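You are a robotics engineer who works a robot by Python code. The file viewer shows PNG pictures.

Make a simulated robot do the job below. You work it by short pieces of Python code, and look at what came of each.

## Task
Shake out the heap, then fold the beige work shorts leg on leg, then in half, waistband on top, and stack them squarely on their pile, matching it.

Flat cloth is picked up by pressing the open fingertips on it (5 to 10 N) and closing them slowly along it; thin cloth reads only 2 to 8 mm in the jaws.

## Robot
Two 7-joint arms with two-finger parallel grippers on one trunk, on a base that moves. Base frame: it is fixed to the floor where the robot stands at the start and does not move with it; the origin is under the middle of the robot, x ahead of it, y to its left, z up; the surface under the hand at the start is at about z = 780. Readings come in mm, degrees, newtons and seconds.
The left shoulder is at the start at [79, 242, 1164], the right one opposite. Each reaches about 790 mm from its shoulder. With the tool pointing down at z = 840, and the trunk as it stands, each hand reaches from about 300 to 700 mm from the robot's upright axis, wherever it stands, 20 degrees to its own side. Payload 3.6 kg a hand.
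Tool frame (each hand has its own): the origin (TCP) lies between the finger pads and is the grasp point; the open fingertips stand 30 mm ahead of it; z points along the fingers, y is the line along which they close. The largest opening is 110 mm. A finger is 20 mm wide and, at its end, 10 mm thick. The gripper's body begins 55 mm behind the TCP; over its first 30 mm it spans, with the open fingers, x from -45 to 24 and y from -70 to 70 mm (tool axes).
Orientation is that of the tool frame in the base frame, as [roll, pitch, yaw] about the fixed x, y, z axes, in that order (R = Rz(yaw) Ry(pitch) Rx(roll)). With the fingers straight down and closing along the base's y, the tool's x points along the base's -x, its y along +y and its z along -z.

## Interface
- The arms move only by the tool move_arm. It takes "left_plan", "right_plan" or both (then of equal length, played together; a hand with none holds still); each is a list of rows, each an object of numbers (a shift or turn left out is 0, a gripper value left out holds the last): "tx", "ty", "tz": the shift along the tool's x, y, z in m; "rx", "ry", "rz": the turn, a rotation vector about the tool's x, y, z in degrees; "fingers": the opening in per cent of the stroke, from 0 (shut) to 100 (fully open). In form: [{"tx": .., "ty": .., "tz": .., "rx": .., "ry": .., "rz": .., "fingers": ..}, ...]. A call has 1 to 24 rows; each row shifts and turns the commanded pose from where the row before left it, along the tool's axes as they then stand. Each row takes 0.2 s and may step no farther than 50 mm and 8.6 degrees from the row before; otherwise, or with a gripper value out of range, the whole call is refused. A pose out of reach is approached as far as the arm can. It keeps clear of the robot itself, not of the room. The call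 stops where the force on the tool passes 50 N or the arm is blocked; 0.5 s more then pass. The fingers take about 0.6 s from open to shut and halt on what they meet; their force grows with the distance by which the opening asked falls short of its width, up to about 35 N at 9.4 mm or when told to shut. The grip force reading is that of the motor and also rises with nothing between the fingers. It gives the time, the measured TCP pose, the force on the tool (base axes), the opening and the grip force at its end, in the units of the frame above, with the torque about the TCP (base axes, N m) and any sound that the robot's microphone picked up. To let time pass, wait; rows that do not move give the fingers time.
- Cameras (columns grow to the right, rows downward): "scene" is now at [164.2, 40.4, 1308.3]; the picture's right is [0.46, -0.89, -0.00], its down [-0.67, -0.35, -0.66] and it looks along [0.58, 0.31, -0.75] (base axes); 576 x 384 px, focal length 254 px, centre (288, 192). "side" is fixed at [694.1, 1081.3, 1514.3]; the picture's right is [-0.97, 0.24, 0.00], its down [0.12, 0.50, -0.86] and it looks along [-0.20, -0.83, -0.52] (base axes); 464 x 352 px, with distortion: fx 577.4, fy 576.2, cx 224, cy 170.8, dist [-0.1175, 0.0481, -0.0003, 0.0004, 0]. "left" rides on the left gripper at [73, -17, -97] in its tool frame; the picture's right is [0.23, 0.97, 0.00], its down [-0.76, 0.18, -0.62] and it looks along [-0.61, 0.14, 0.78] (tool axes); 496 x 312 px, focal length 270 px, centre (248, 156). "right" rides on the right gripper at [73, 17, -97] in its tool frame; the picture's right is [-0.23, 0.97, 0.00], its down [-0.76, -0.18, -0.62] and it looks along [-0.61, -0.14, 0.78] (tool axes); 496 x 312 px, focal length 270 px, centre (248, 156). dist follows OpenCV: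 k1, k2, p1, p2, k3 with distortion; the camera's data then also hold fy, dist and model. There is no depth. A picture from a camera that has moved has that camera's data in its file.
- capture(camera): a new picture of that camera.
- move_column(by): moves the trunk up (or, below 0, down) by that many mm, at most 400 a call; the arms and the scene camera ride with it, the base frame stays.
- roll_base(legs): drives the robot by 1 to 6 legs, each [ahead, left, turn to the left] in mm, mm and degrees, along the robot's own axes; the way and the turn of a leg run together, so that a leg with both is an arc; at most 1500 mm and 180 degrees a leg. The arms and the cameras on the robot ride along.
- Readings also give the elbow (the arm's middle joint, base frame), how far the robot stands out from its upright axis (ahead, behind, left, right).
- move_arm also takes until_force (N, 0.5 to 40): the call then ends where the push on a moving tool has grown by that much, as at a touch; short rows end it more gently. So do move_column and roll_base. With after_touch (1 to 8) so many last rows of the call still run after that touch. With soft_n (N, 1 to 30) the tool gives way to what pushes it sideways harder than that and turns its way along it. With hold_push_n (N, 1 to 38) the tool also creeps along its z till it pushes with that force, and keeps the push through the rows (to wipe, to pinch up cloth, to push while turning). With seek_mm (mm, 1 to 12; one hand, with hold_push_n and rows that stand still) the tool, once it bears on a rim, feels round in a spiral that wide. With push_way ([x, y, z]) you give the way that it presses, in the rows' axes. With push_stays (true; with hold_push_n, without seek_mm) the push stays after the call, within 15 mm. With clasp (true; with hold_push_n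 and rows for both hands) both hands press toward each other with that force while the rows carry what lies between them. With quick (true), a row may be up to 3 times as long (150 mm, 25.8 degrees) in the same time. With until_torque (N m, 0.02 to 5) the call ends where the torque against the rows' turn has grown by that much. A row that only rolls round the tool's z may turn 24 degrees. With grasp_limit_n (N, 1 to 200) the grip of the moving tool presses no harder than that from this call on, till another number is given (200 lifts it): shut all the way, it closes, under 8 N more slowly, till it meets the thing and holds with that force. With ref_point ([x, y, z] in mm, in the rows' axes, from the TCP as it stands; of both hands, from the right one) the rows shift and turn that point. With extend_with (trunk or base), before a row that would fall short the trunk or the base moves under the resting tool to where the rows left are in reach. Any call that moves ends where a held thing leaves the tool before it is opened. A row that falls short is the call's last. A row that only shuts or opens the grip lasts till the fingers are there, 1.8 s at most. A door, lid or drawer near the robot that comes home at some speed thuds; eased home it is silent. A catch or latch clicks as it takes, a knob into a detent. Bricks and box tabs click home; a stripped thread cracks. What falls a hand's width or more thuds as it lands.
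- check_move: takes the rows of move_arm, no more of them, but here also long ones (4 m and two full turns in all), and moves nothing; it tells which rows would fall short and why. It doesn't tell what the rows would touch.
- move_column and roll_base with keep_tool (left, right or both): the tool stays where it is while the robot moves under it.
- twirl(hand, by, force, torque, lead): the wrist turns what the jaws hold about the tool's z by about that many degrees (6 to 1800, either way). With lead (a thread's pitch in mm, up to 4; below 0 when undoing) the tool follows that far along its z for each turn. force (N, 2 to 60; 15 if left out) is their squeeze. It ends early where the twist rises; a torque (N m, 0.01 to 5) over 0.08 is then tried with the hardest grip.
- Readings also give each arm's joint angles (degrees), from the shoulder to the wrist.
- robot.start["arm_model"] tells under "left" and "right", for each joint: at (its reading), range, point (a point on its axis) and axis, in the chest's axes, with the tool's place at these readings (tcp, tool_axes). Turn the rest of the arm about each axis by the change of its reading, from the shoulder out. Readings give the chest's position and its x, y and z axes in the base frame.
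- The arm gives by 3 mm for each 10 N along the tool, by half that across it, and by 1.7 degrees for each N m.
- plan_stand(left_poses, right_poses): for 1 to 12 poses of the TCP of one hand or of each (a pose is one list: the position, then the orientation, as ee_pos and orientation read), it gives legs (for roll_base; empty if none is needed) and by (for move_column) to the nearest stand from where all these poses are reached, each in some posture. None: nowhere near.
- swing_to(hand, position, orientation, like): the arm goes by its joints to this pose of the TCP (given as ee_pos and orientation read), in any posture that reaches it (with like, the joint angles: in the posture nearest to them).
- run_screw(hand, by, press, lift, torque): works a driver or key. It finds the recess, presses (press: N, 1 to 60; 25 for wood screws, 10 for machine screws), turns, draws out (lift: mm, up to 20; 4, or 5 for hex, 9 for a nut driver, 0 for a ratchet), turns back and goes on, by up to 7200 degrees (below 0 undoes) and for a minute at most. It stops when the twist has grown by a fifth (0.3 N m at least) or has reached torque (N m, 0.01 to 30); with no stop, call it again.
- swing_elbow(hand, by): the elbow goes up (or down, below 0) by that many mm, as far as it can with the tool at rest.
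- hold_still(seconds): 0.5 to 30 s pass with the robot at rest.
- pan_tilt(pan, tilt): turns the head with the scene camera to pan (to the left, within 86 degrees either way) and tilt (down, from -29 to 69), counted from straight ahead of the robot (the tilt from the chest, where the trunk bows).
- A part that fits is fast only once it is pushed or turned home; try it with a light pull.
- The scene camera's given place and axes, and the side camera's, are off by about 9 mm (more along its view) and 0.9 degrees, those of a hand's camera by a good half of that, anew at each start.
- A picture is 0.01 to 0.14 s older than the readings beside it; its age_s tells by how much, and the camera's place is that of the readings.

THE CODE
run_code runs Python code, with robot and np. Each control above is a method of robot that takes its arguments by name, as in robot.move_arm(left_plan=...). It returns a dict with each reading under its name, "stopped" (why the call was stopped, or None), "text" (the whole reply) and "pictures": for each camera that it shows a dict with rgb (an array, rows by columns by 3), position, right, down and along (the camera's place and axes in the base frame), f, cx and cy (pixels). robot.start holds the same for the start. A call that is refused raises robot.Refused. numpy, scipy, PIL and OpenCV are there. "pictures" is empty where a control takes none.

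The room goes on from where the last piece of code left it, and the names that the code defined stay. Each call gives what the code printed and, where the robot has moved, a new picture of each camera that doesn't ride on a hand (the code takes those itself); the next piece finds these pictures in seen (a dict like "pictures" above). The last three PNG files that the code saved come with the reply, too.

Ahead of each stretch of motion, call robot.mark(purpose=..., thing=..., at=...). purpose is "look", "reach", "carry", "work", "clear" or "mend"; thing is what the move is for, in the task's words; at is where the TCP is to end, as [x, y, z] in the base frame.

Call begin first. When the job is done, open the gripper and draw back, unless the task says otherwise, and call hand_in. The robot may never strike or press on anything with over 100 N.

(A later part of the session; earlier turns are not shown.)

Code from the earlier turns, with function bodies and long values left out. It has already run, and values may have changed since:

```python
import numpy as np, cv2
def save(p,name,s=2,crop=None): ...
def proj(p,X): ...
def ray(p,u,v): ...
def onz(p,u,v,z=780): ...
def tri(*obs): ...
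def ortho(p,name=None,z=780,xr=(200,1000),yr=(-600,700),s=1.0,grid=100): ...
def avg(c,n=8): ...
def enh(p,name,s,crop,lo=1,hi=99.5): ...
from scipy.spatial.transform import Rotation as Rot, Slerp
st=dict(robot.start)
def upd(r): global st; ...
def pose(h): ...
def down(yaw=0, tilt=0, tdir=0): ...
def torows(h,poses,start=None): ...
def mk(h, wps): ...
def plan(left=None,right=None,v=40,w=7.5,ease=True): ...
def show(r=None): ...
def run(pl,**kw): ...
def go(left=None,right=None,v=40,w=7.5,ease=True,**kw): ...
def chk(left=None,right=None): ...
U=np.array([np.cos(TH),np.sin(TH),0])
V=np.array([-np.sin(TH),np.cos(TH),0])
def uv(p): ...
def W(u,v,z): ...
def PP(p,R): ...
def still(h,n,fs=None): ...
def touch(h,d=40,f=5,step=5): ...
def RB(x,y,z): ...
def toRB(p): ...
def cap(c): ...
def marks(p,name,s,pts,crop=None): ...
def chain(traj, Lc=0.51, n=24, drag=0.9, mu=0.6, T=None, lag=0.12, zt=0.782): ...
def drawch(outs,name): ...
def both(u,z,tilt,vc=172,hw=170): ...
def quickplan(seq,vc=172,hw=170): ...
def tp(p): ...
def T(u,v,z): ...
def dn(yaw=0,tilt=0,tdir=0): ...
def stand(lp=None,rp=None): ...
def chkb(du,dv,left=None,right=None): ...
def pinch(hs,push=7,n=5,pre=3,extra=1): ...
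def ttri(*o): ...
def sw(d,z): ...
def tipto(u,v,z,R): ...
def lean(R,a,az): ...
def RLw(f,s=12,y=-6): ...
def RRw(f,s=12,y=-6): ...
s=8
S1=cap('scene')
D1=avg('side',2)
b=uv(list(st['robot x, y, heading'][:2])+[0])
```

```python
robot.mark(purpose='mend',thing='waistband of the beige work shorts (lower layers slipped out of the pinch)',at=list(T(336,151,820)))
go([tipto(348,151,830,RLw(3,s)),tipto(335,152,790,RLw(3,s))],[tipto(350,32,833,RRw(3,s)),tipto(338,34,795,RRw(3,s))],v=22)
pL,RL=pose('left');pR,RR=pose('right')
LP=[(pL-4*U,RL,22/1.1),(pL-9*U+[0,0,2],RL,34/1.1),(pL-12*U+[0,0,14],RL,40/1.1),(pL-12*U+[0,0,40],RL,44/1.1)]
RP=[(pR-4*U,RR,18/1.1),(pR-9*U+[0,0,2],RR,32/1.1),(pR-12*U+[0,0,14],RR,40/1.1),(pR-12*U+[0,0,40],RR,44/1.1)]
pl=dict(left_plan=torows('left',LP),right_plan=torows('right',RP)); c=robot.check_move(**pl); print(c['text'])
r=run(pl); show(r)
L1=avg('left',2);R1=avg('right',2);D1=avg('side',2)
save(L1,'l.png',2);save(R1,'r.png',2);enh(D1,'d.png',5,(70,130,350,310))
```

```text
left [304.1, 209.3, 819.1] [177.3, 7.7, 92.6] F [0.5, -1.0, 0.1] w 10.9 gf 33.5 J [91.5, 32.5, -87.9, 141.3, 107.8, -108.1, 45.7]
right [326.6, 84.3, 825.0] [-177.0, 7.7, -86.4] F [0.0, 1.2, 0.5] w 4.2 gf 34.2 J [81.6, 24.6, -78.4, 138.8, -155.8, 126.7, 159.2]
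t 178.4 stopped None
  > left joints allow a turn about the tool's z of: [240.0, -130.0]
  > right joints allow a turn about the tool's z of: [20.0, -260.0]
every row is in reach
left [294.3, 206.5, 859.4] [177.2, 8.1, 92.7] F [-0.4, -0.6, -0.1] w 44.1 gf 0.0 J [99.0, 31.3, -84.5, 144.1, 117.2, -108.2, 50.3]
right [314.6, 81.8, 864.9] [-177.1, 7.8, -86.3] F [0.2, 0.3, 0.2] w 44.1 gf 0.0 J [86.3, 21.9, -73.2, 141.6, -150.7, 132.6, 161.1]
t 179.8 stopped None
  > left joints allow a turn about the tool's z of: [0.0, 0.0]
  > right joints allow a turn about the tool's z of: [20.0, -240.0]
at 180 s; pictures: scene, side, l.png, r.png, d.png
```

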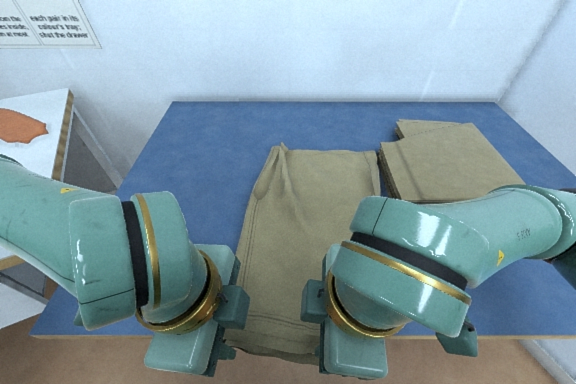

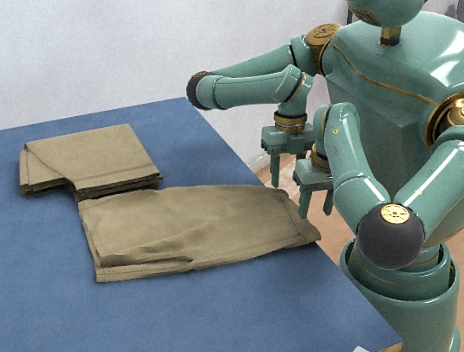

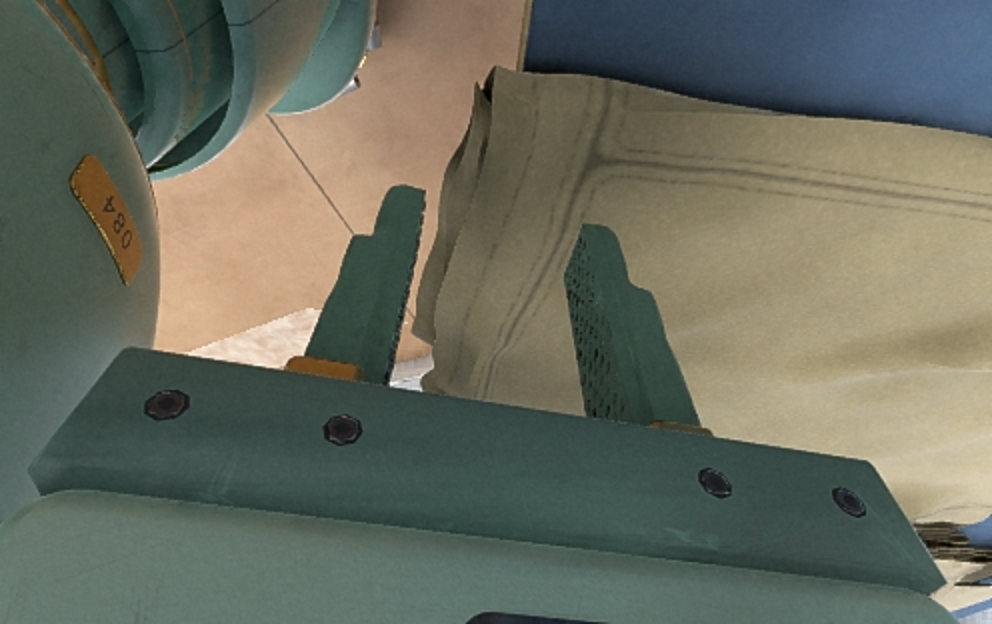

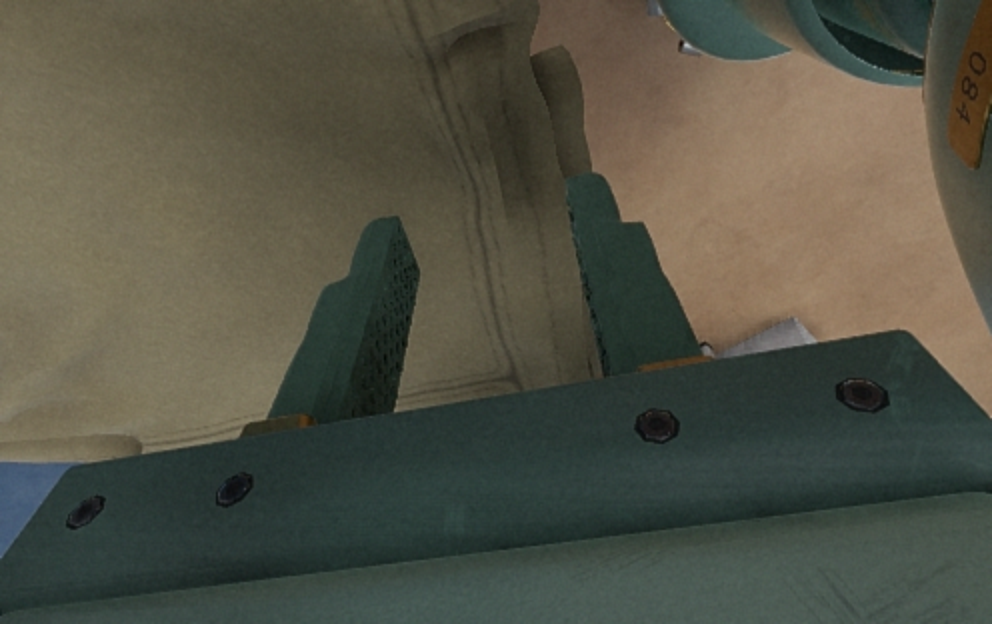

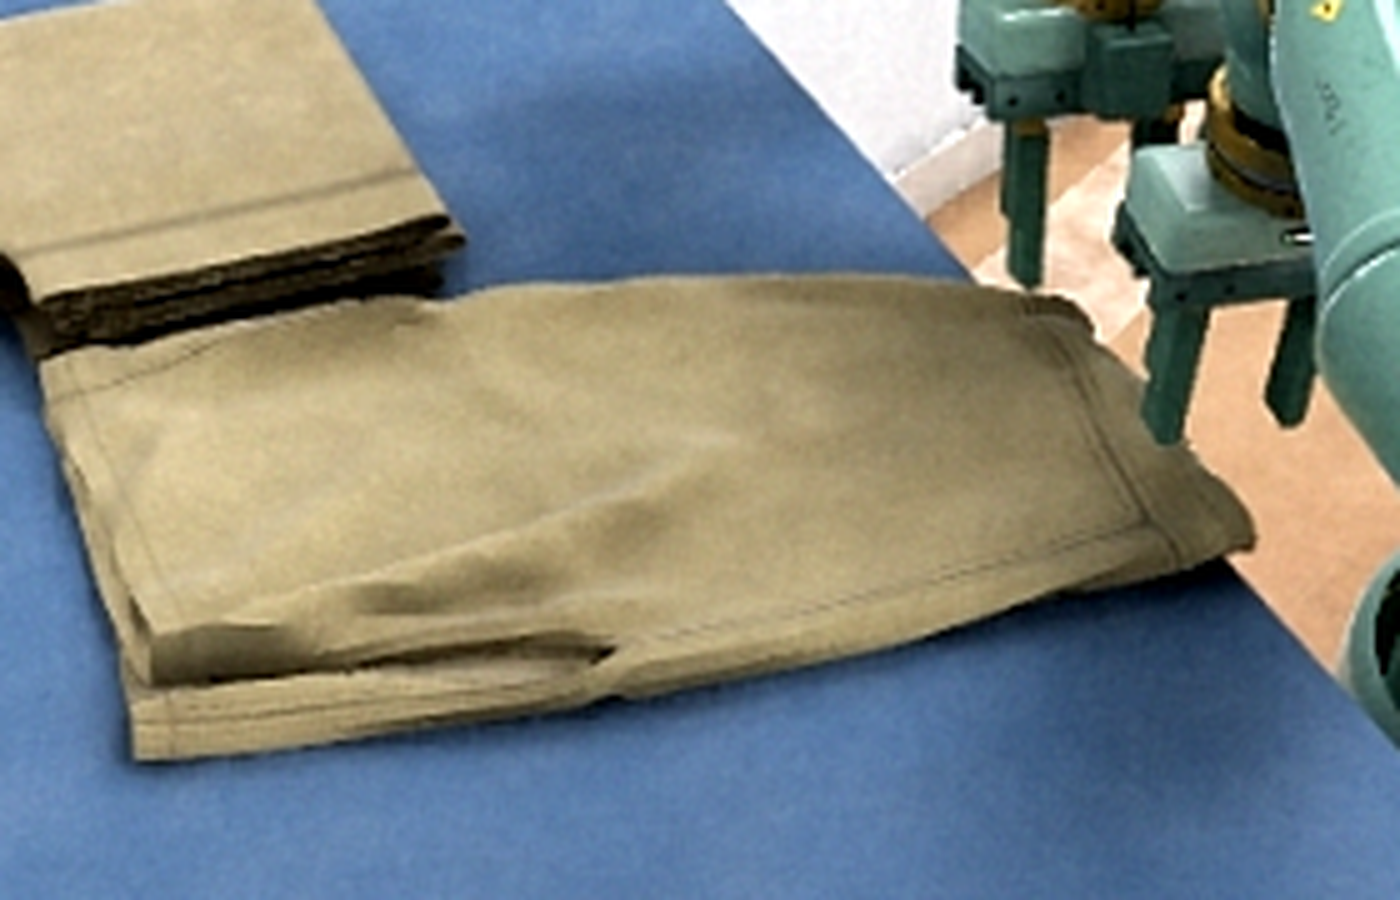

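```python
ortho(tp(L1),'a.png',z=783,xr=(260,420),yr=(-20,220),s=5,grid=20);ortho(tp(R1),'b.png',z=783,xr=(260,420),yr=(-50,190),s=5,grid=20)
robot.mark(purpose='reach',thing='waistband of the beige work shorts',at=list(T(318,151,812)))
r=upd(robot.roll_base(legs=[[-80,0,0]])); print(r['stopped'],uv(list(st['robot x, y, heading'][:2])+[0]))
r=upd(robot.move_column(by=100)); show(r); print(st['chest position'])
for f in(25,30,35):
  for s_ in (8,14):
    print(f,s_,end=' ')
    lw=[tipto(315,151,830,RLw(f,s_)),tipto(318,151,778,RLw(f,s_)),tipto(350,151,778,RLw(f,s_)),tipto(326,151,790,RLw(f,s_)),tipto(320,150,900,RLw(20,s_)),tipto(310,150,1035,RLw(5,s_)),tipto(430,148,980,RLw(0,s_)),tipto(540,146,810,RLw(0,s_))]
    rw=[tipto(305,30,830,RRw(f,s_)),tipto(305,30,775,RRw(f,s_)),tipto(350,30,778,RRw(f,s_)),tipto(326,30,790,RRw(f,s_)),tipto(320,30,900,RRw(20,s_)),tipto(310,30,1035,RRw(5,s_)),tipto(430,28,980,RRw(0,s_)),tipto(540,26,810,RRw(0,s_))]
    chk(lw,rw)
S1=avg('scene',2); ortho(tp(S1),'c.png',z=785,xr=(250,900),yr=(-450,320),s=1.8)
```

```text
None [-79.3  80.4   0. ]
left [217.5, 193.7, 958.1] [177.5, 8.1, 92.8] F [-0.2, -0.1, -0.2] w 44.1 gf 0.1 J [109.4, 32.6, -101.0, 136.8, 112.6, -86.2, 32.9]
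right [237.8, 69.5, 963.9] [-177.4, 7.6, -86.4] F [0.2, 0.4, 0.3] w 44.1 gf 0.0 J [82.2, 25.1, -74.3, 134.7, -145.9, 125.5, 156.9]
t 182.8 stopped None
[-29.8, 76.6, 1158.3]
25 8 right hand would fall short: row 1, 2, 3, 4, 5 (row 1: joint 5, 7 at its end (1 is at the shoulder); short by 27.0 mm and 5.0 degrees; another posture of the arm reaches the last pose; with extend_with the robot looks for a place from which the rows are in reach)
25 14 right hand would fall short: row 1, 2, 3, 4, 5 (row 1: joint 5, 7 at its end (1 is at the shoulder); short by 30.0 mm and 6.0 degrees; another posture of the arm reaches the last pose; with extend_with the robot looks for a place from which the rows are in reach)
30 8 right hand would fall short: row 1, 2, 3, 4, 5 (row 1: joint 5, 7 at its end (1 is at the shoulder); short by 42.0 mm and 10.0 degrees; another posture of the arm reaches the last pose; with extend_with the robot looks for a place from which the rows are in reach)
30 14 right hand would fall short: row 1, 2, 3, 4, 5 (row 1: joint 5, 7 at its end (1 is at the shoulder); short by 43.0 mm and 11.0 degrees; another posture of the arm reaches the last pose; with extend_with the robot looks for a place from which the rows are in reach)
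35 8 right hand would fall short: row 1, 2, 3, 4, 5 (row 1: joint 5, 7 at its end (1 is at the shoulder); short by 53.0 mm and 15.0 degrees; another posture of the arm reaches the last pose; with extend_with the robot looks for a place from which the rows are in reach)
35 14 right hand would fall short: row 1, 2, 3, 4, 5 (row 1: joint 5, 7 at its end (1 is at the shoulder); short by 54.0 mm and 15.0 degrees; another posture of the arm reaches the last pose; with extend_with the robot looks for a place from which the rows are in reach)
at 183 s; pictures: scene, side, a.png, b.png, c.png
```

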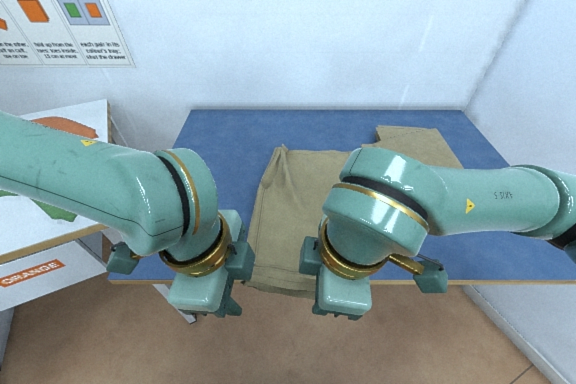

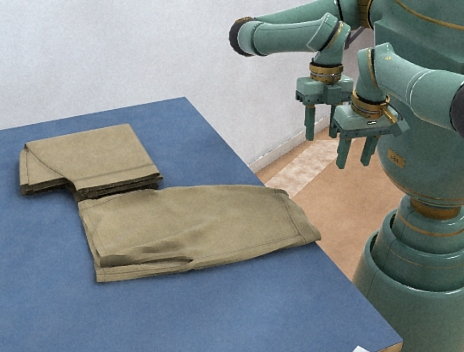

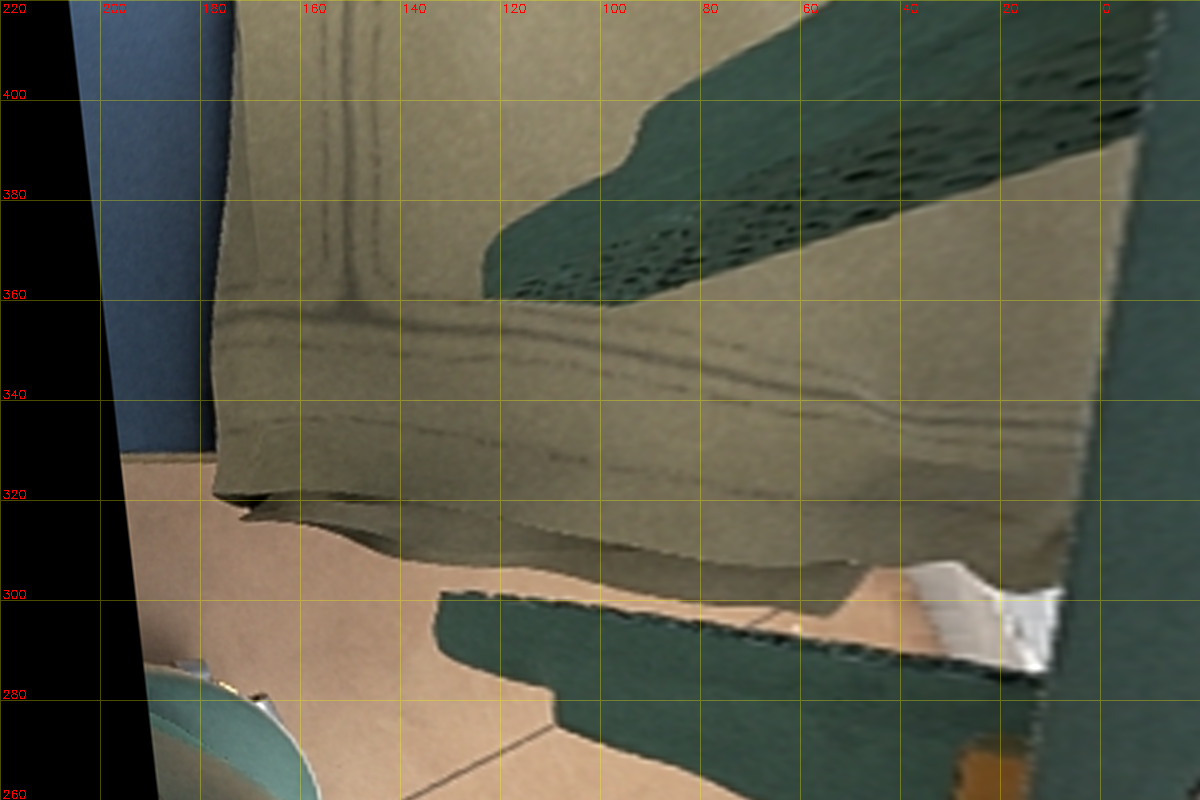

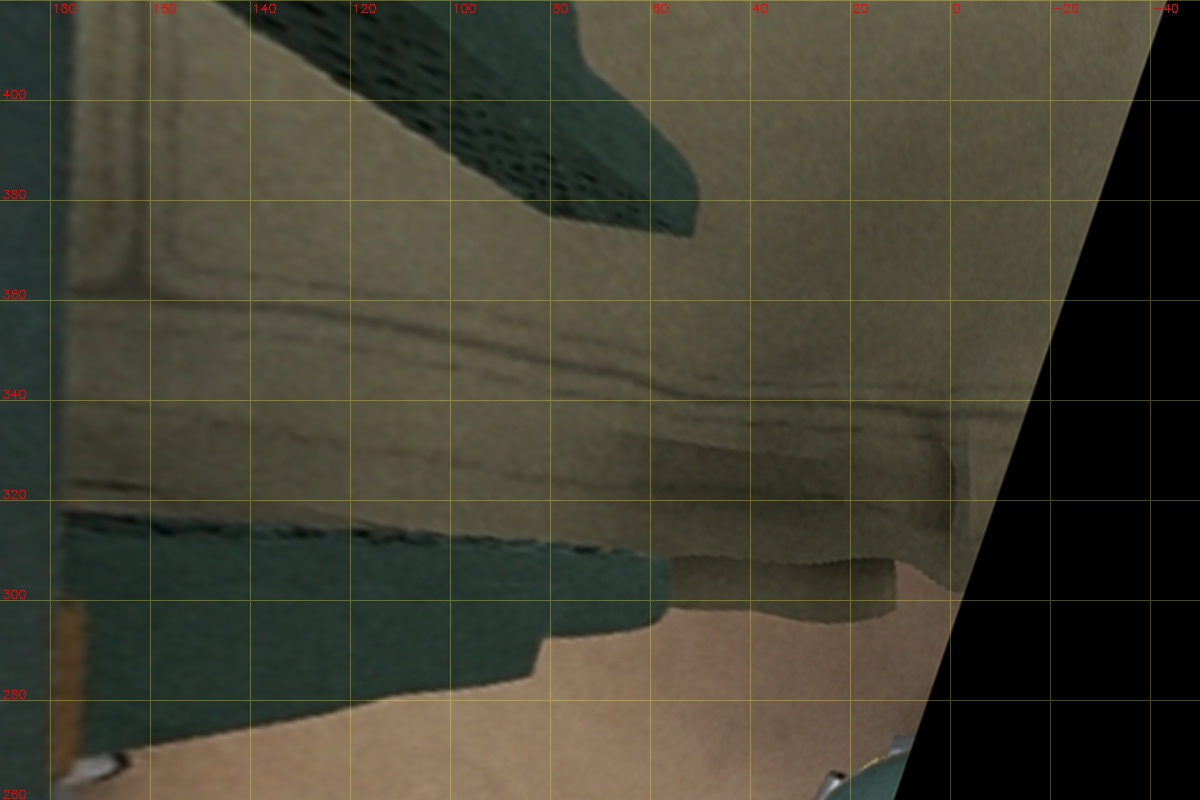

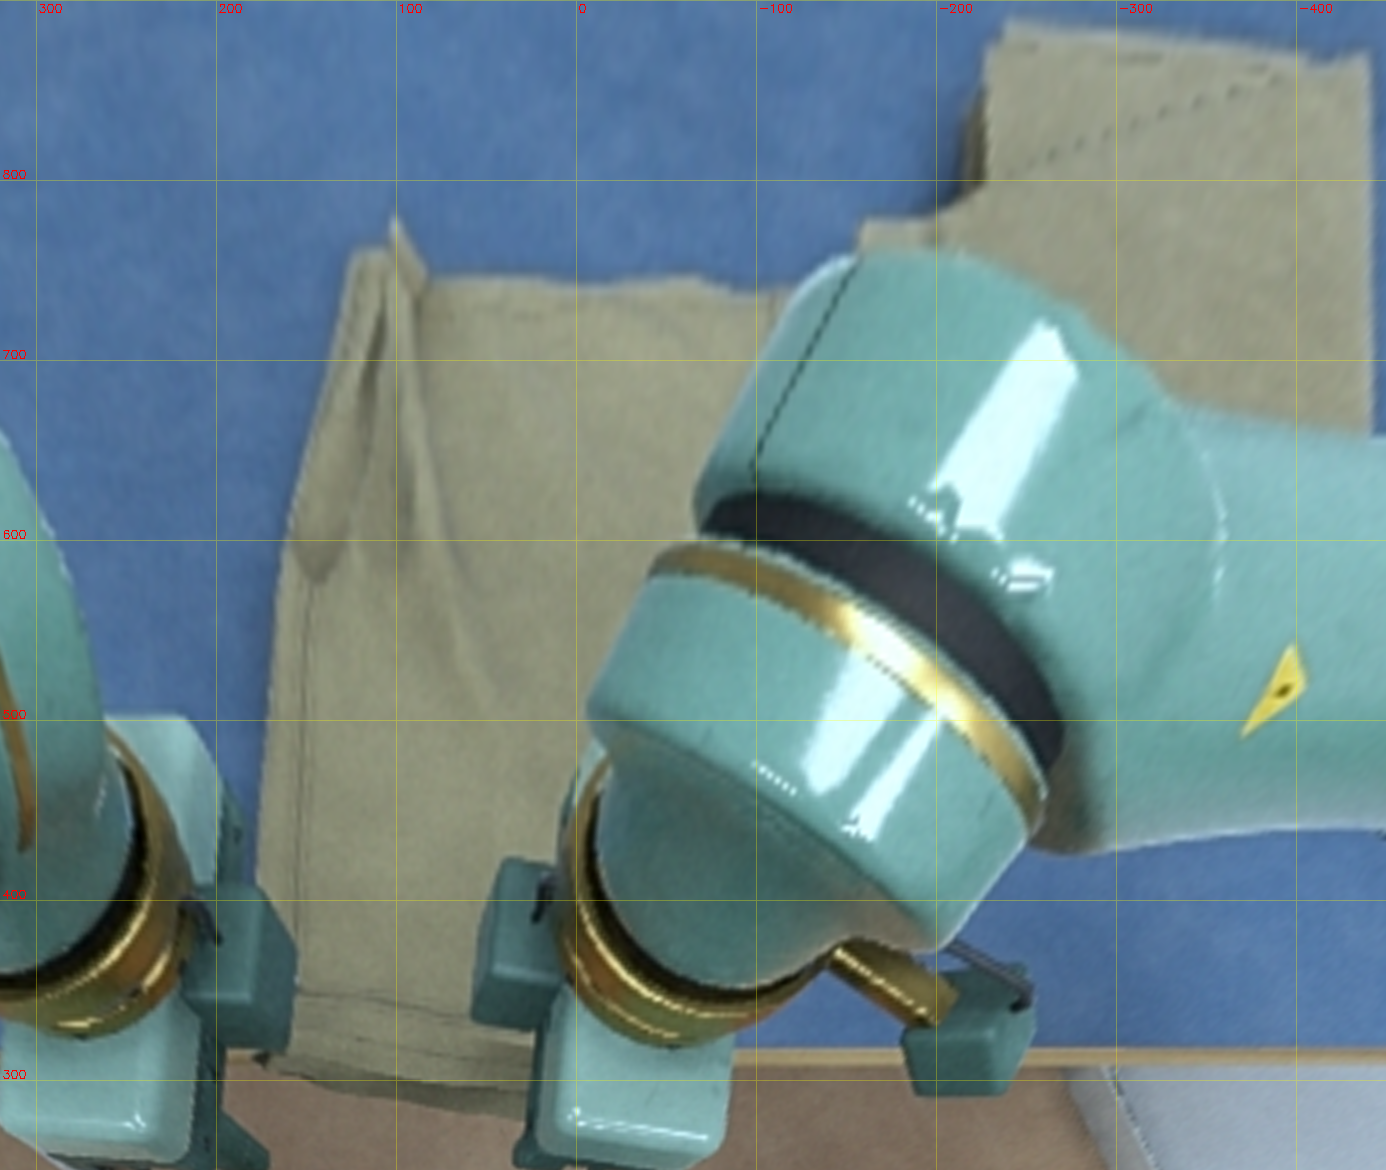

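```python
from scipy.optimize import least_squares
AM=robot.start['arm_model']
def fk(h,q):
    m=AM[h]; R=np.eye(3); t=np.zeros(3); el=None
    for i in range(7):
        a=np.array(m['axis'][i]); a=a/np.linalg.norm(a); p=np.array(m['point'][i])
        if i==3: el=R@p+t
        Ri=Rot.from_rotvec(a*np.radians(q[i]-m['at'][i])).as_matrix()
        t=R@(p-Ri@p)+t; R=R@Ri
    return R@np.array(m['tcp'])+t, R@np.array(m['tool_axes']).T, el
def chest(): return np.array(st['chest position']),np.array(st['chest axes']).T
def fkb(h,q,ch=None):
    c,C=ch or chest(); p,R,e=fk(h,q); return c+C@p,C@R,c+C@e
print(fkb('right',st['right_joint angles'])[0],st['right_ee_pos'],fkb('right',st['right_joint angles'])[2],st['right_elbow'],st['left_elbow'])
def ik(h,p,R,q0,ch=None,wq=0.02,ez=None):
    rg=np.array(AM[h]['range']); q0=np.clip(q0,rg[:,0]+1,rg[:,1]-1)
    def f(q):
        a,A,e=fkb(h,q,ch); r=[a-p,3*Rot.from_matrix(A@R.as_matrix().T).as_rotvec(degrees=True),wq*(q-q0)]
        if ez is not None: r.append([0.2*(e[2]-ez)])
        return np.concatenate(r)
    s_=least_squares(f,q0,bounds=(rg[:,0],rg[:,1])); return s_.x.round(0),round(float(np.linalg.norm(s_.fun[:6])),1),fkb(h,s_.x,ch)[2].round()
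p,R=tipto(318,30,785,RRw(30,8))
for ez in(950,1000,1050,1100,1150,1200):
    print(ez,ik('right',p,R,np.array(st['right_joint angles']),ez=ez), ik('right',p,R,np.array([82,25,-74,134,34,-125,-23.]),ez=ez))
```

```text
[237.43765036  68.96386709 964.42860616] [237.8, 69.5, 963.9] [ 324.6322243  -218.54179799 1072.10296855] [323.8, -218.0, 1071.7] [196.9, 504.9, 1195.1]
950 (array([  85.,   24., -109.,  122., -164.,   92.,  172.]), 34.1, array([ 325., -214., 1069.])) (array([  55.,   27.,  -86.,  126.,   55., -117.,   44.]), 0.0, array([ 251., -240.,  950.]))
1000 (array([  86.,   24., -110.,  122., -164.,   93.,  172.]), 33.8, array([ 326., -213., 1072.])) (array([  69.,   26., -100.,  126.,   58., -110.,   53.]), 0.0, array([ 291., -230., 1000.]))
1050 (array([  86.,   24., -110.,  122., -164.,   93.,  172.]), 33.7, array([ 327., -211., 1075.])) (array([  82.,   23., -113.,  126.,   59., -103.,   61.]), 0.0, array([ 319., -210., 1050.]))
1100 (array([  87.,   23., -111.,  122., -164.,   93.,  172.]), 33.7, array([ 328., -210., 1077.])) (array([  93.,   17., -123.,  126.,   60.,  -94.,   69.]), 0.0, array([ 336., -180., 1100.]))
1150 (array([  87.,   23., -111.,  123., -164.,   93.,  172.]), 33.8, array([ 329., -208., 1080.])) (array([ 103.,   10., -133.,  126.,   59.,  -85.,   76.]), 0.0, array([ 341., -139., 1150.]))
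1200 (array([  88.,   23., -111.,  123., -164.,   93.,  172.]), 34.1, array([ 329., -206., 1082.])) (array([ 113.,   -1., -143.,  126.,   56.,  -74.,   86.]), 0.0, array([ 330.,  -85., 1199.]))
at 183 s; pictures: none, as the robot has not moved
```

```python
def chs(du,dv,dth=0,dz=0):
    c,C=chest(); o=np.array(list(st['robot x, y, heading'][:2])+[0]); Q=Rot.from_euler('z',dth,degrees=True).as_matrix()
    return o+Q@(c-o)+du*U+dv*V+[0,0,dz],Q@C
qR=np.array(st['right_joint angles']);qL=np.array(st['left_joint angles'])
for du,dv,dth in[(0,0,0),(-60,0,0),(-100,0,0),(0,80,0),(-50,80,0),(-50,140,0),(0,60,-15),(-40,60,-15),(-40,0,-20)]:
    ch=chs(du,dv,dth); out=[]
    for f in(22,30):
        p,R=tipto(305,30,770,RRw(f,8)); a=ik('right',p,R,qR,ch); out.append((list(a[0].astype(int)),a[1]))
    p,R=tipto(312,140,770,RLw(30,8)); a=ik('left',p,R,qL,ch)
    print(du,dv,dth,*[(str([int(x) for x in o[0]]),o[1]) for o in out],'L',[int(x) for x in a[0]],a[1])
```

```text
0 0 0 ('[82, 25, -108, 122, -164, 92, 172]', 18.2) ('[85, 23, -111, 122, -164, 92, 172]', 39.9) L [82, 29, -116, 128, 49, -89, 45] 0.0
-60 0 0 ('[83, 25, -108, 114, -164, 86, 172]', 0.9) ('[86, 23, -111, 114, -164, 86, 172]', 22.8) L [84, 29, -113, 118, 51, -78, 33] 0.0
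-100 0 0 ('[77, 26, -98, 107, -164, 87, 160]', 0.0) ('[86, 23, -111, 109, -164, 81, 172]', 11.9) L [86, 28, -112, 111, 53, -71, 25] 0.0
0 80 0 ('[86, 41, -114, 130, -164, 82, 172]', 16.3) ('[88, 40, -116, 130, -164, 81, 172]', 39.2) L [83, 12, -115, 118, 56, -93, 51] 0.0
-50 80 0 ('[87, 39, -113, 123, -164, 78, 172]', 1.8) ('[89, 39, -116, 123, -164, 77, 172]', 24.8) L [85, 14, -113, 111, 57, -83, 41] 0.0
-50 140 0 ('[84, 52, -112, 126, -164, 73, 166]', 0.1) ('[93, 50, -122, 126, -164, 68, 172]', 22.0) L [85, 2, -113, 101, 61, -83, 43] 0.0
0 60 -15 ('[86, 19, -113, 118, -164, 82, 170]', 0.0) ('[89, 17, -117, 118, -164, 80, 172]', 21.3) L [80, 31, -117, 132, 53, -102, 64] 0.0
-40 60 -15 ('[77, 20, -101, 110, -164, 85, 154]', 0.0) ('[89, 16, -116, 112, -164, 76, 172]', 10.3) L [82, 34, -116, 127, 52, -93, 55] 0.0
-40 0 -20 ('[76, 4, -100, 100, -164, 88, 153]', 0.0) ('[87, 0, -115, 103, -164, 79, 172]', 4.2) L [80, 53, -119, 137, 42, -90, 53] 0.0
at 183 s; pictures: none, as the robot has not moved
```

```python
p,R=tipto(300,20,870,RRw(30,8))
q1=ik('right',p,R,np.array([69,26,-100,126,58,-110,53.]),ez=1030)[0]; print(q1)
for t in np.linspace(0,1,11):
    q=qR+(q1-qR)*t; a,A,e=fkb('right',q); print(round(t,1),uv(a),uv(a-190*A[:,2]),uv(e))
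print('left tcp',uv(st['left_ee_pos']),'chest',uv(st['chest position']),'cam',uv(S1['position']))
# from a start further right
for v0 in(-120,-200):
    ps,Rs_=tipto(330,v0,930,RRw(10,8)); q0=ik('right',ps,Rs_,qR)[0]
    p,R=tipto(310,v0+40,900,RRw(30,8)); q1=ik('right',p,R,np.array([69,26,-100,126,58,-110,53.]),ez=1030)[0]; print(q0,q1)
    for t in np.linspace(0,1,7):
        q=q0+(q1-q0)*t; a,A,e=fkb('right',q); print(round(t,1),uv(a),uv(a-190*A[:,2]),uv(e))
```

```text
[  75.   27.  -92.  139.   80. -129.   65.]
0.0 [245.5  29.7 964.4] [ 234.2    5.3 1152.5] [ 285.  -268.1 1072.1]
0.1 [192.3  70.4 967.8] [ 230.9    5.9 1142.3] [ 283.5 -268.9 1067.8]
0.2 [135.7 107.  999.9] [ 227.4    6.2 1132.2] [ 281.8 -269.7 1063.6]
0.3 [ 103.1  137.5 1056.2] [ 223.6    6.3 1122.3] [ 280.1 -270.5 1059.3]
0.4 [ 112.8  163.5 1114.1] [ 219.4    6.2 1112.5] [ 278.2 -271.3 1055.1]
0.5 [ 161.9  183.7 1143.9] [ 215.     5.9 1103. ] [ 276.3 -272.2 1050.9]
0.6 [ 227.7  191.6 1127.1] [ 210.3    5.4 1093.7] [ 274.4 -273.1 1046.8]
0.7 [ 281.5  178.  1068.4] [ 205.3    4.7 1084.5] [ 272.3 -274.  1042.7]
0.8 [305.5 138.4 992.8] [ 200.1    3.7 1075.6] [ 270.2 -274.9 1038.6]
0.9 [301.7  79.2 929.8] [ 194.6    2.5 1066.8] [ 268.  -275.9 1034.6]
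1.0 [286.4  16.7 896. ] [1.8890e+02 1.0000e+00 1.0583e+03] [ 265.7 -276.9 1030.6]
left tcp [245.9 156.  958.1] chest [ -17.    80.4 1158.3] cam [  98.7   80.6 1300.2]
[  79.   58.  -68.  134. -140.  110.  133.] [  65.   47.  -70.  144.   86. -123.   42.]
0.0 [ 329.  -125.1  962.1] [ 290.7 -147.8 1146.8] [ 182.1 -411.6 1097.5]
0.2 [268.2  -8.6 995. ] [ 281.6 -136.1 1135.1] [ 186.9 -405.4 1086.9]
0.3 [ 243.8   60.1 1092.4] [ 271.5 -125.2 1124.4] [ 190.9 -398.9 1075.9]
0.5 [ 303.3   65.4 1156.7] [ 260.6 -114.9 1114.7] [ 194.1 -392.2 1064.7]
0.7 [ 377.8   34.3 1109.2] [ 249.  -105.4 1106.1] [ 196.5 -385.3 1053.1]
0.8 [375.3 -14.9 997.2] [ 236.9  -96.8 1098.4] [ 198.  -378.2 1041.3]
1.0 [309.8 -75.9 922.7] [ 224.3  -89.1 1091.9] [ 198.7 -370.8 1029.4]
[  77.   74.  -67.  133. -130.  100.  122.] [  39.   64.  -39.  144.   84. -107.   12.]
0.0 [ 322.9 -203.5  958.2] [ 288.1 -226.8 1143.5] [ 109.9 -453.9 1121.7]
0.2 [294.5 -85.  996.6] [ 281.1 -216.4 1133.2] [ 113.1 -450.8 1108.2]
0.3 [ 298.1  -22.6 1087.1] [ 273.1 -207.4 1123.5] [ 114.4 -447.6 1093.8]
0.5 [ 355.3  -35.6 1144.1] [ 264.3 -199.8 1114.5] [ 113.4 -444.3 1078.6]
0.7 [ 412.1  -87.1 1104.5] [ 254.9 -193.7 1106.3] [ 110.2 -440.9 1063. ]
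0.8 [ 398.7 -133.9 1001.8] [ 244.9 -189.3 1098.7] [ 104.6 -437.4 1047.3]
1.0 [ 315.3 -168.6  920.7] [ 234.4 -186.3 1091.8] [  96.5 -433.8 1031.9]
at 183 s; pictures: none, as the robot has not moved
```

```python
lw=[tipto(318,146,850,RLw(30,8))+(80,)]
rw=[tipto(345,-170,915,RRw(10,8))+(80,)]
c=chk(lw,rw)
if 'every row' in c['text']:
    go(lw,rw,v=45)
    qR=np.array(st['right_joint angles'])
    p,R=tipto(345,-110,890,RRw(30,8)); q1=ik('right',p,R,np.array([65,47,-80,135,70,-115,42.]),ez=1050)[0]; print(q1)
    ok=True
    for t in np.linspace(0,1,9):
        q=qR+(q1-qR)*t; a,A,e=fkb('right',q); print(round(t,2),uv(a))
    try:
        r=upd(robot.swing_to(hand='right',position=[float(x) for x in p],orientation=[float(x) for x in R.as_euler('xyz',degrees=True)],like=[float(x) for x in q1])); show(r)
    except robot.Refused as e: print('refused',e)
```

```text
every row is in reach
left [274.5, 198.2, 877.1] [149.7, 7.0, 89.1] F [-1.0, -0.1, -0.4] w 80.0 gf 0.0 J [94.1, 30.9, -112.0, 137.0, 63.7, -92.9, 46.2]
right [361.5, -118.3, 944.4] [-169.6, 8.2, -85.3] F [0.0, 0.6, 0.5] w 80.2 gf 0.2 J [73.3, 66.6, -65.1, 130.9, -136.0, 102.7, 124.9]
t 184.6 stopped None
  > left joints allow a turn about the tool's z of: [250.0, -190.0]
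  > right joints allow a turn about the tool's z of: [70.0, -310.0]
[  64.   57.  -71.  143.   74. -106.   27.]
0.0 [ 336.9 -175.1  944.8]
0.12 [307.1 -85.2 962.6]
0.25 [ 284.6  -15.2 1016.9]
0.38 [ 293.    18.7 1082.6]
0.5 [ 334.1   17.5 1121. ]
0.62 [ 382.9   -6.  1106.5]
0.75 [ 405.1  -38.5 1045.2]
0.88 [382.6 -74.1 969.3]
1.0 [ 327.1 -112.   913.5]
left [274.1, 198.4, 877.1] [149.8, 7.0, 89.1] F [-0.3, -0.2, -0.3] w 80.0 gf 0.0 J [94.2, 30.9, -112.0, 137.1, 63.8, -93.0, 46.2]
right [343.2, -57.9, 916.3] [-149.7, 6.8, -82.5] F [-0.2, 0.7, 0.3] w 80.2 gf 0.0 J [64.1, 57.2, -70.6, 143.3, 73.8, -106.1, 27.3]
t 189.3 stopped None
at 189 s; pictures: scene, side
```

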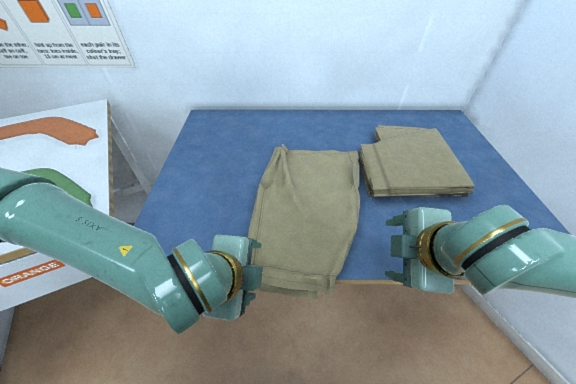

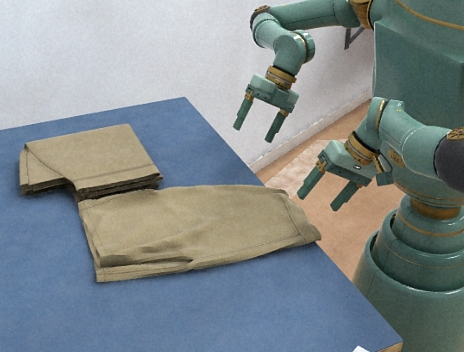

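```python
S1=avg('scene',3); S_lol=S1; ortho(tp(S1),'c.png',z=785,xr=(250,900),yr=(-450,320),s=1.8)
lw=[tipto(316,146,825,RLw(30,8))+(80,)]
rw=[tipto(314,32,825,RRw(30,8))+(80,)]
c=chk(lw,rw)
if 'every row' in c['text']:
    go(lw,rw,v=40)
    L1=avg('left',2);R1=avg('right',2)
    ortho(tp(L1),'a.png',z=780,xr=(260,420),yr=(0,240),s=5,grid=20);ortho(tp(R1),'b.png',z=780,xr=(260,420),yr=(-70,170),s=5,grid=20)
    print(uv(L1['position']),uv(R1['position']))
```

```text
every row is in reach
left [273.7, 198.7, 850.3] [149.8, 7.0, 89.1] F [-0.6, 0.1, 0.0] w 80.0 gf 0.1 J [90.2, 30.6, -113.9, 134.5, 58.3, -91.6, 45.5]
right [290.8, 77.7, 850.3] [-149.8, 6.9, -82.9] F [-0.3, 0.7, 0.3] w 80.2 gf 0.1 J [58.5, 25.8, -83.9, 131.2, 66.1, -126.5, 50.6]
t 190.8 stopped None
  > left joints allow a turn about the tool's z of: [250.0, -200.0]
  > right joints allow a turn about the tool's z of: [180.0, -260.0]
[253.9 243.5 916.7] [232.5 -49.7 916.8]
at 191 s; pictures: scene, side, c.png, a.png, b.png
```

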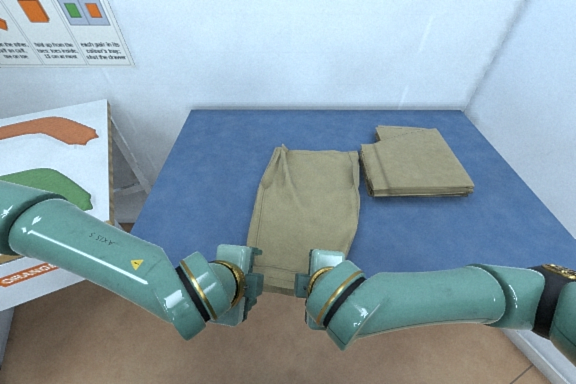

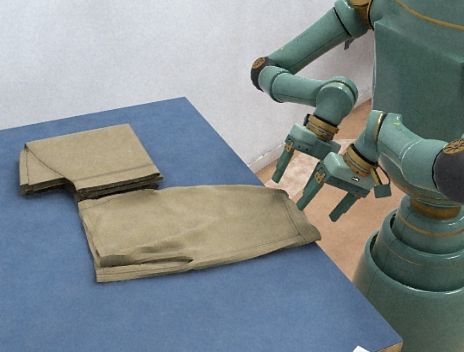

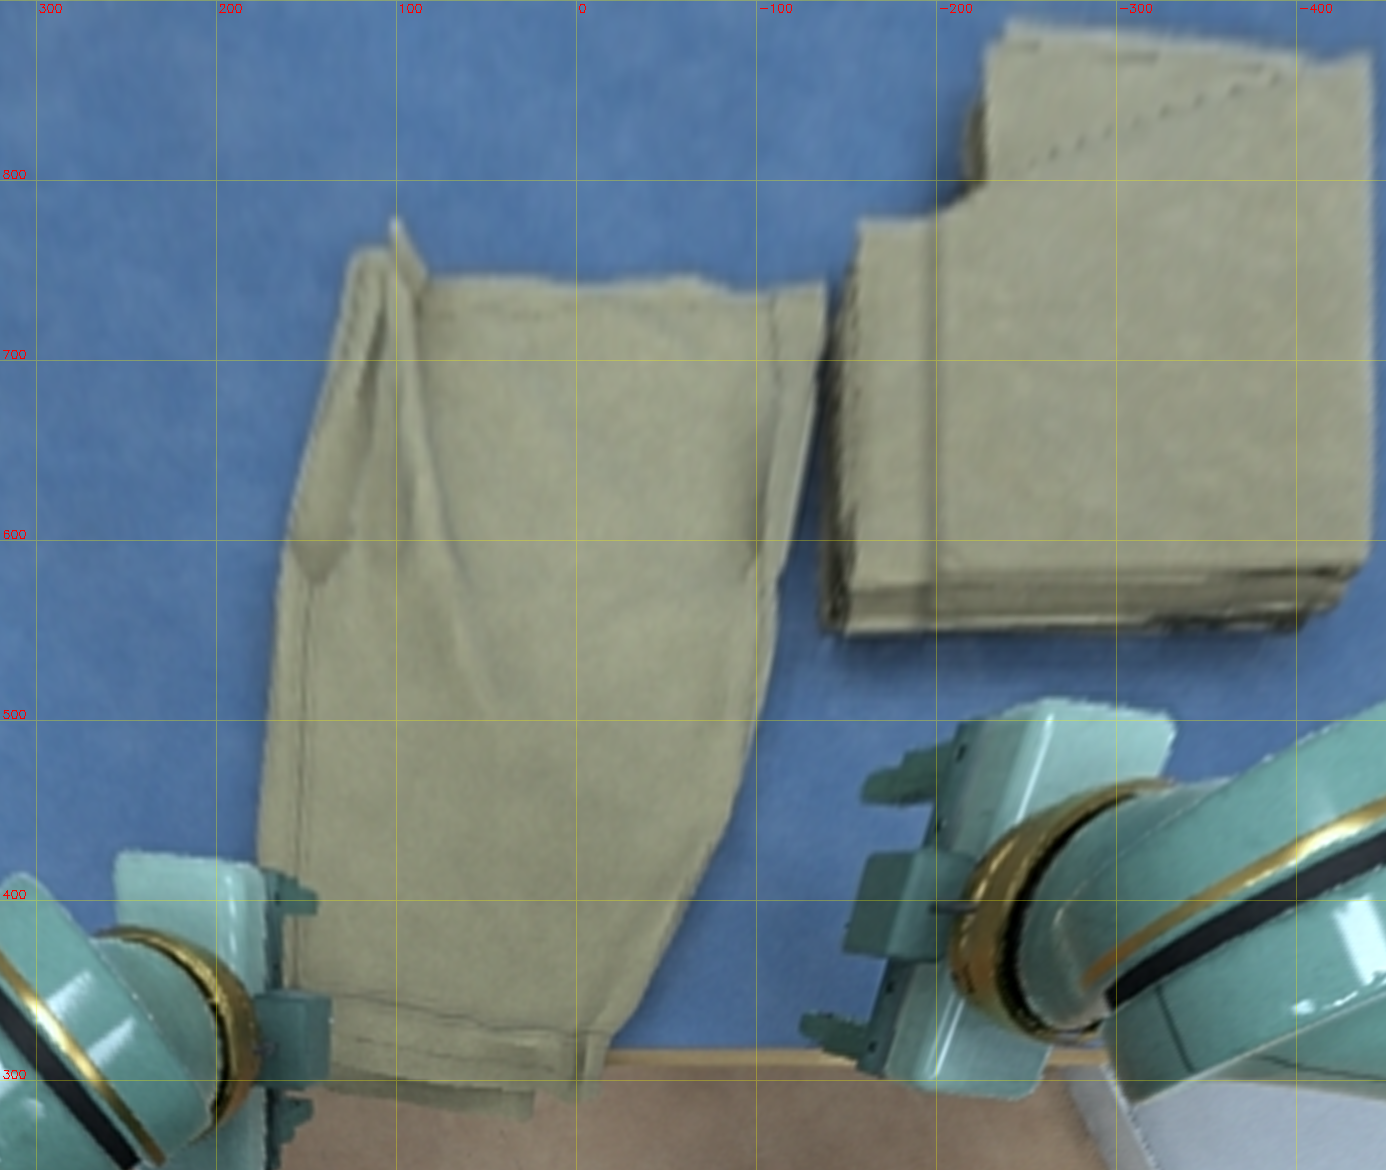

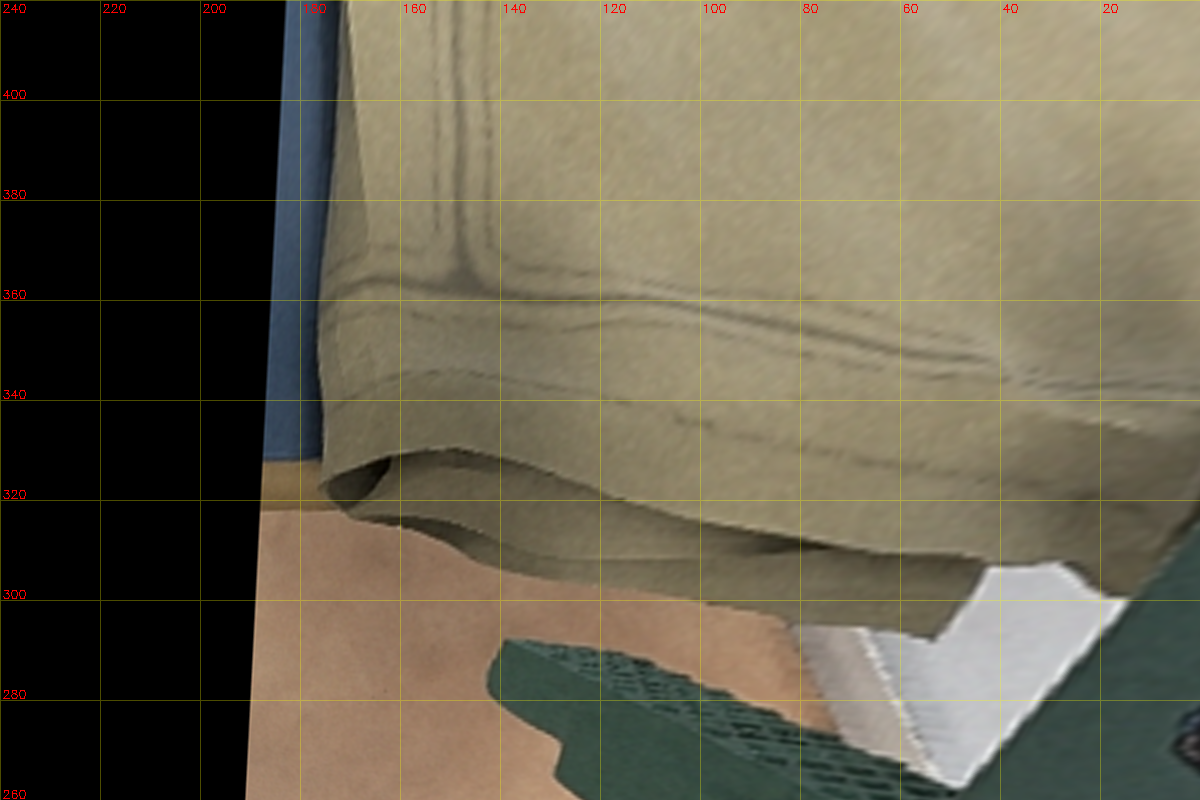

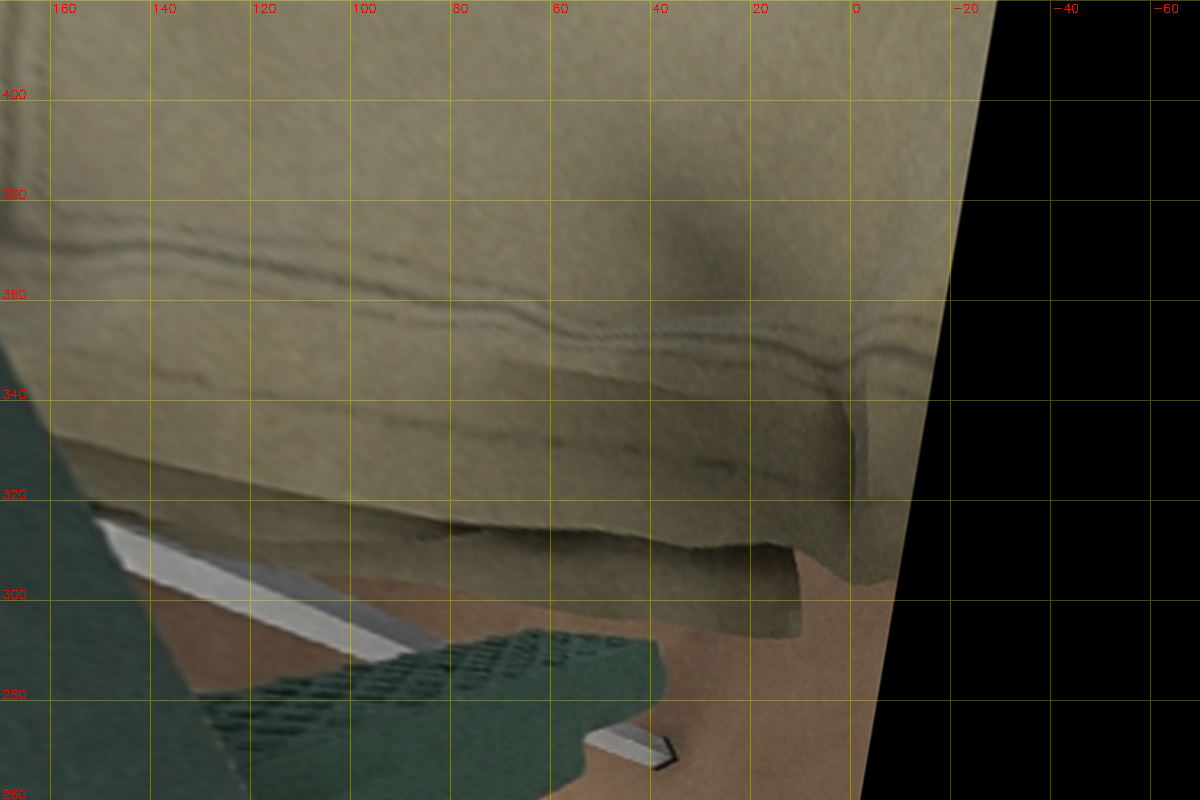

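```python
def jaw(Q,w,R):
    y=R.apply([0,1,0]); y=y if y@U>0 else -y
    return (T(*Q)-y*w/2-30*R.apply([0,0,1]),R,w)
def tips(h):
    p,R=pose(h); y=R.apply([0,1,0]); y=y if y@U>0 else -y; c=p+30*R.apply([0,0,1]); w=st[h+'_width']
    return uv(c-y*w/2),uv(c+y*w/2)
Rl=RLw(30,8,-3);Rr=RRw(30,8,-3)
lw=[jaw((355,140,818),80,Rl),jaw((356,140,802),80,Rl),jaw((357,140,797),80,Rl)]
rw=[jaw((364,34,830),104,Rr),jaw((372,34,798),104,Rr),jaw((406,34,798),104,Rr)]
c=chk(lw,rw)
if 'every row' in c['text']:
    go(lw,rw,v=16)
    print(tips('left'),tips('right'))
    p,R=pose('left')
    r=upd(robot.move_arm(left_plan=torows('left',[(p-[0,0,4*i],R,None) for i in range(1,7)]),until_force=3)); show(r); print(tips('left'))
    save(cap('left'),'l.png',2);save(cap('right'),'r.png',2)
```

```text
every row is in reach
left [279.7, 194.5, 803.0] [149.5, 6.8, 92.5] F [-0.6, -0.5, -0.2] w 80.0 gf 0.0 J [84.1, 27.4, -116.5, 127.3, 51.5, -90.6, 48.8]
right [336.1, 88.3, 798.4] [-150.0, 6.9, -79.8] F [-0.4, 0.9, 0.1] w 104.0 gf 0.7 J [58.7, 26.9, -86.1, 118.0, 53.0, -103.6, 32.3]
t 192.7 stopped None
  > left joints allow a turn about the tool's z of: [250.0, -200.0]
  > right joints allow a turn about the tool's z of: [190.0, -250.0]
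(array([287.7, 143.6, 757.2]), array([356.7, 140.2, 797.5])) (array([315.8,  38.6, 746.8]), array([406. ,  33.8, 798.4]))
left [280.7, 194.5, 787.8] [149.2, 6.8, 92.5] F [-0.4, 0.2, 2.3] w 80.2 gf 0.3 J [82.0, 27.1, -117.2, 125.1, 48.5, -89.2, 48.1]
right [335.9, 88.4, 798.7] [-149.9, 6.9, -79.8] F [-0.5, 0.8, 0.2] w 104.0 gf 0.1 J [58.7, 26.9, -86.1, 118.1, 52.9, -103.6, 32.3]
t 194.5 stopped stopped in row 6 (left hand): the force on the tool changed by as much as was asked; the commanded pose now lies on the row's line, as far along as the tool got
  > left joints allow a turn about the tool's z of: [250.0, -210.0]
  > stopped in row 6 (left hand): the force on the tool changed by as much as was asked; the commanded pose now lies on the row's line, as far along as the tool got
(array([288.8, 143.4, 741.8]), array([357.8, 140.1, 782.6]))
at 194 s; pictures: scene, side, l.png, r.png
```

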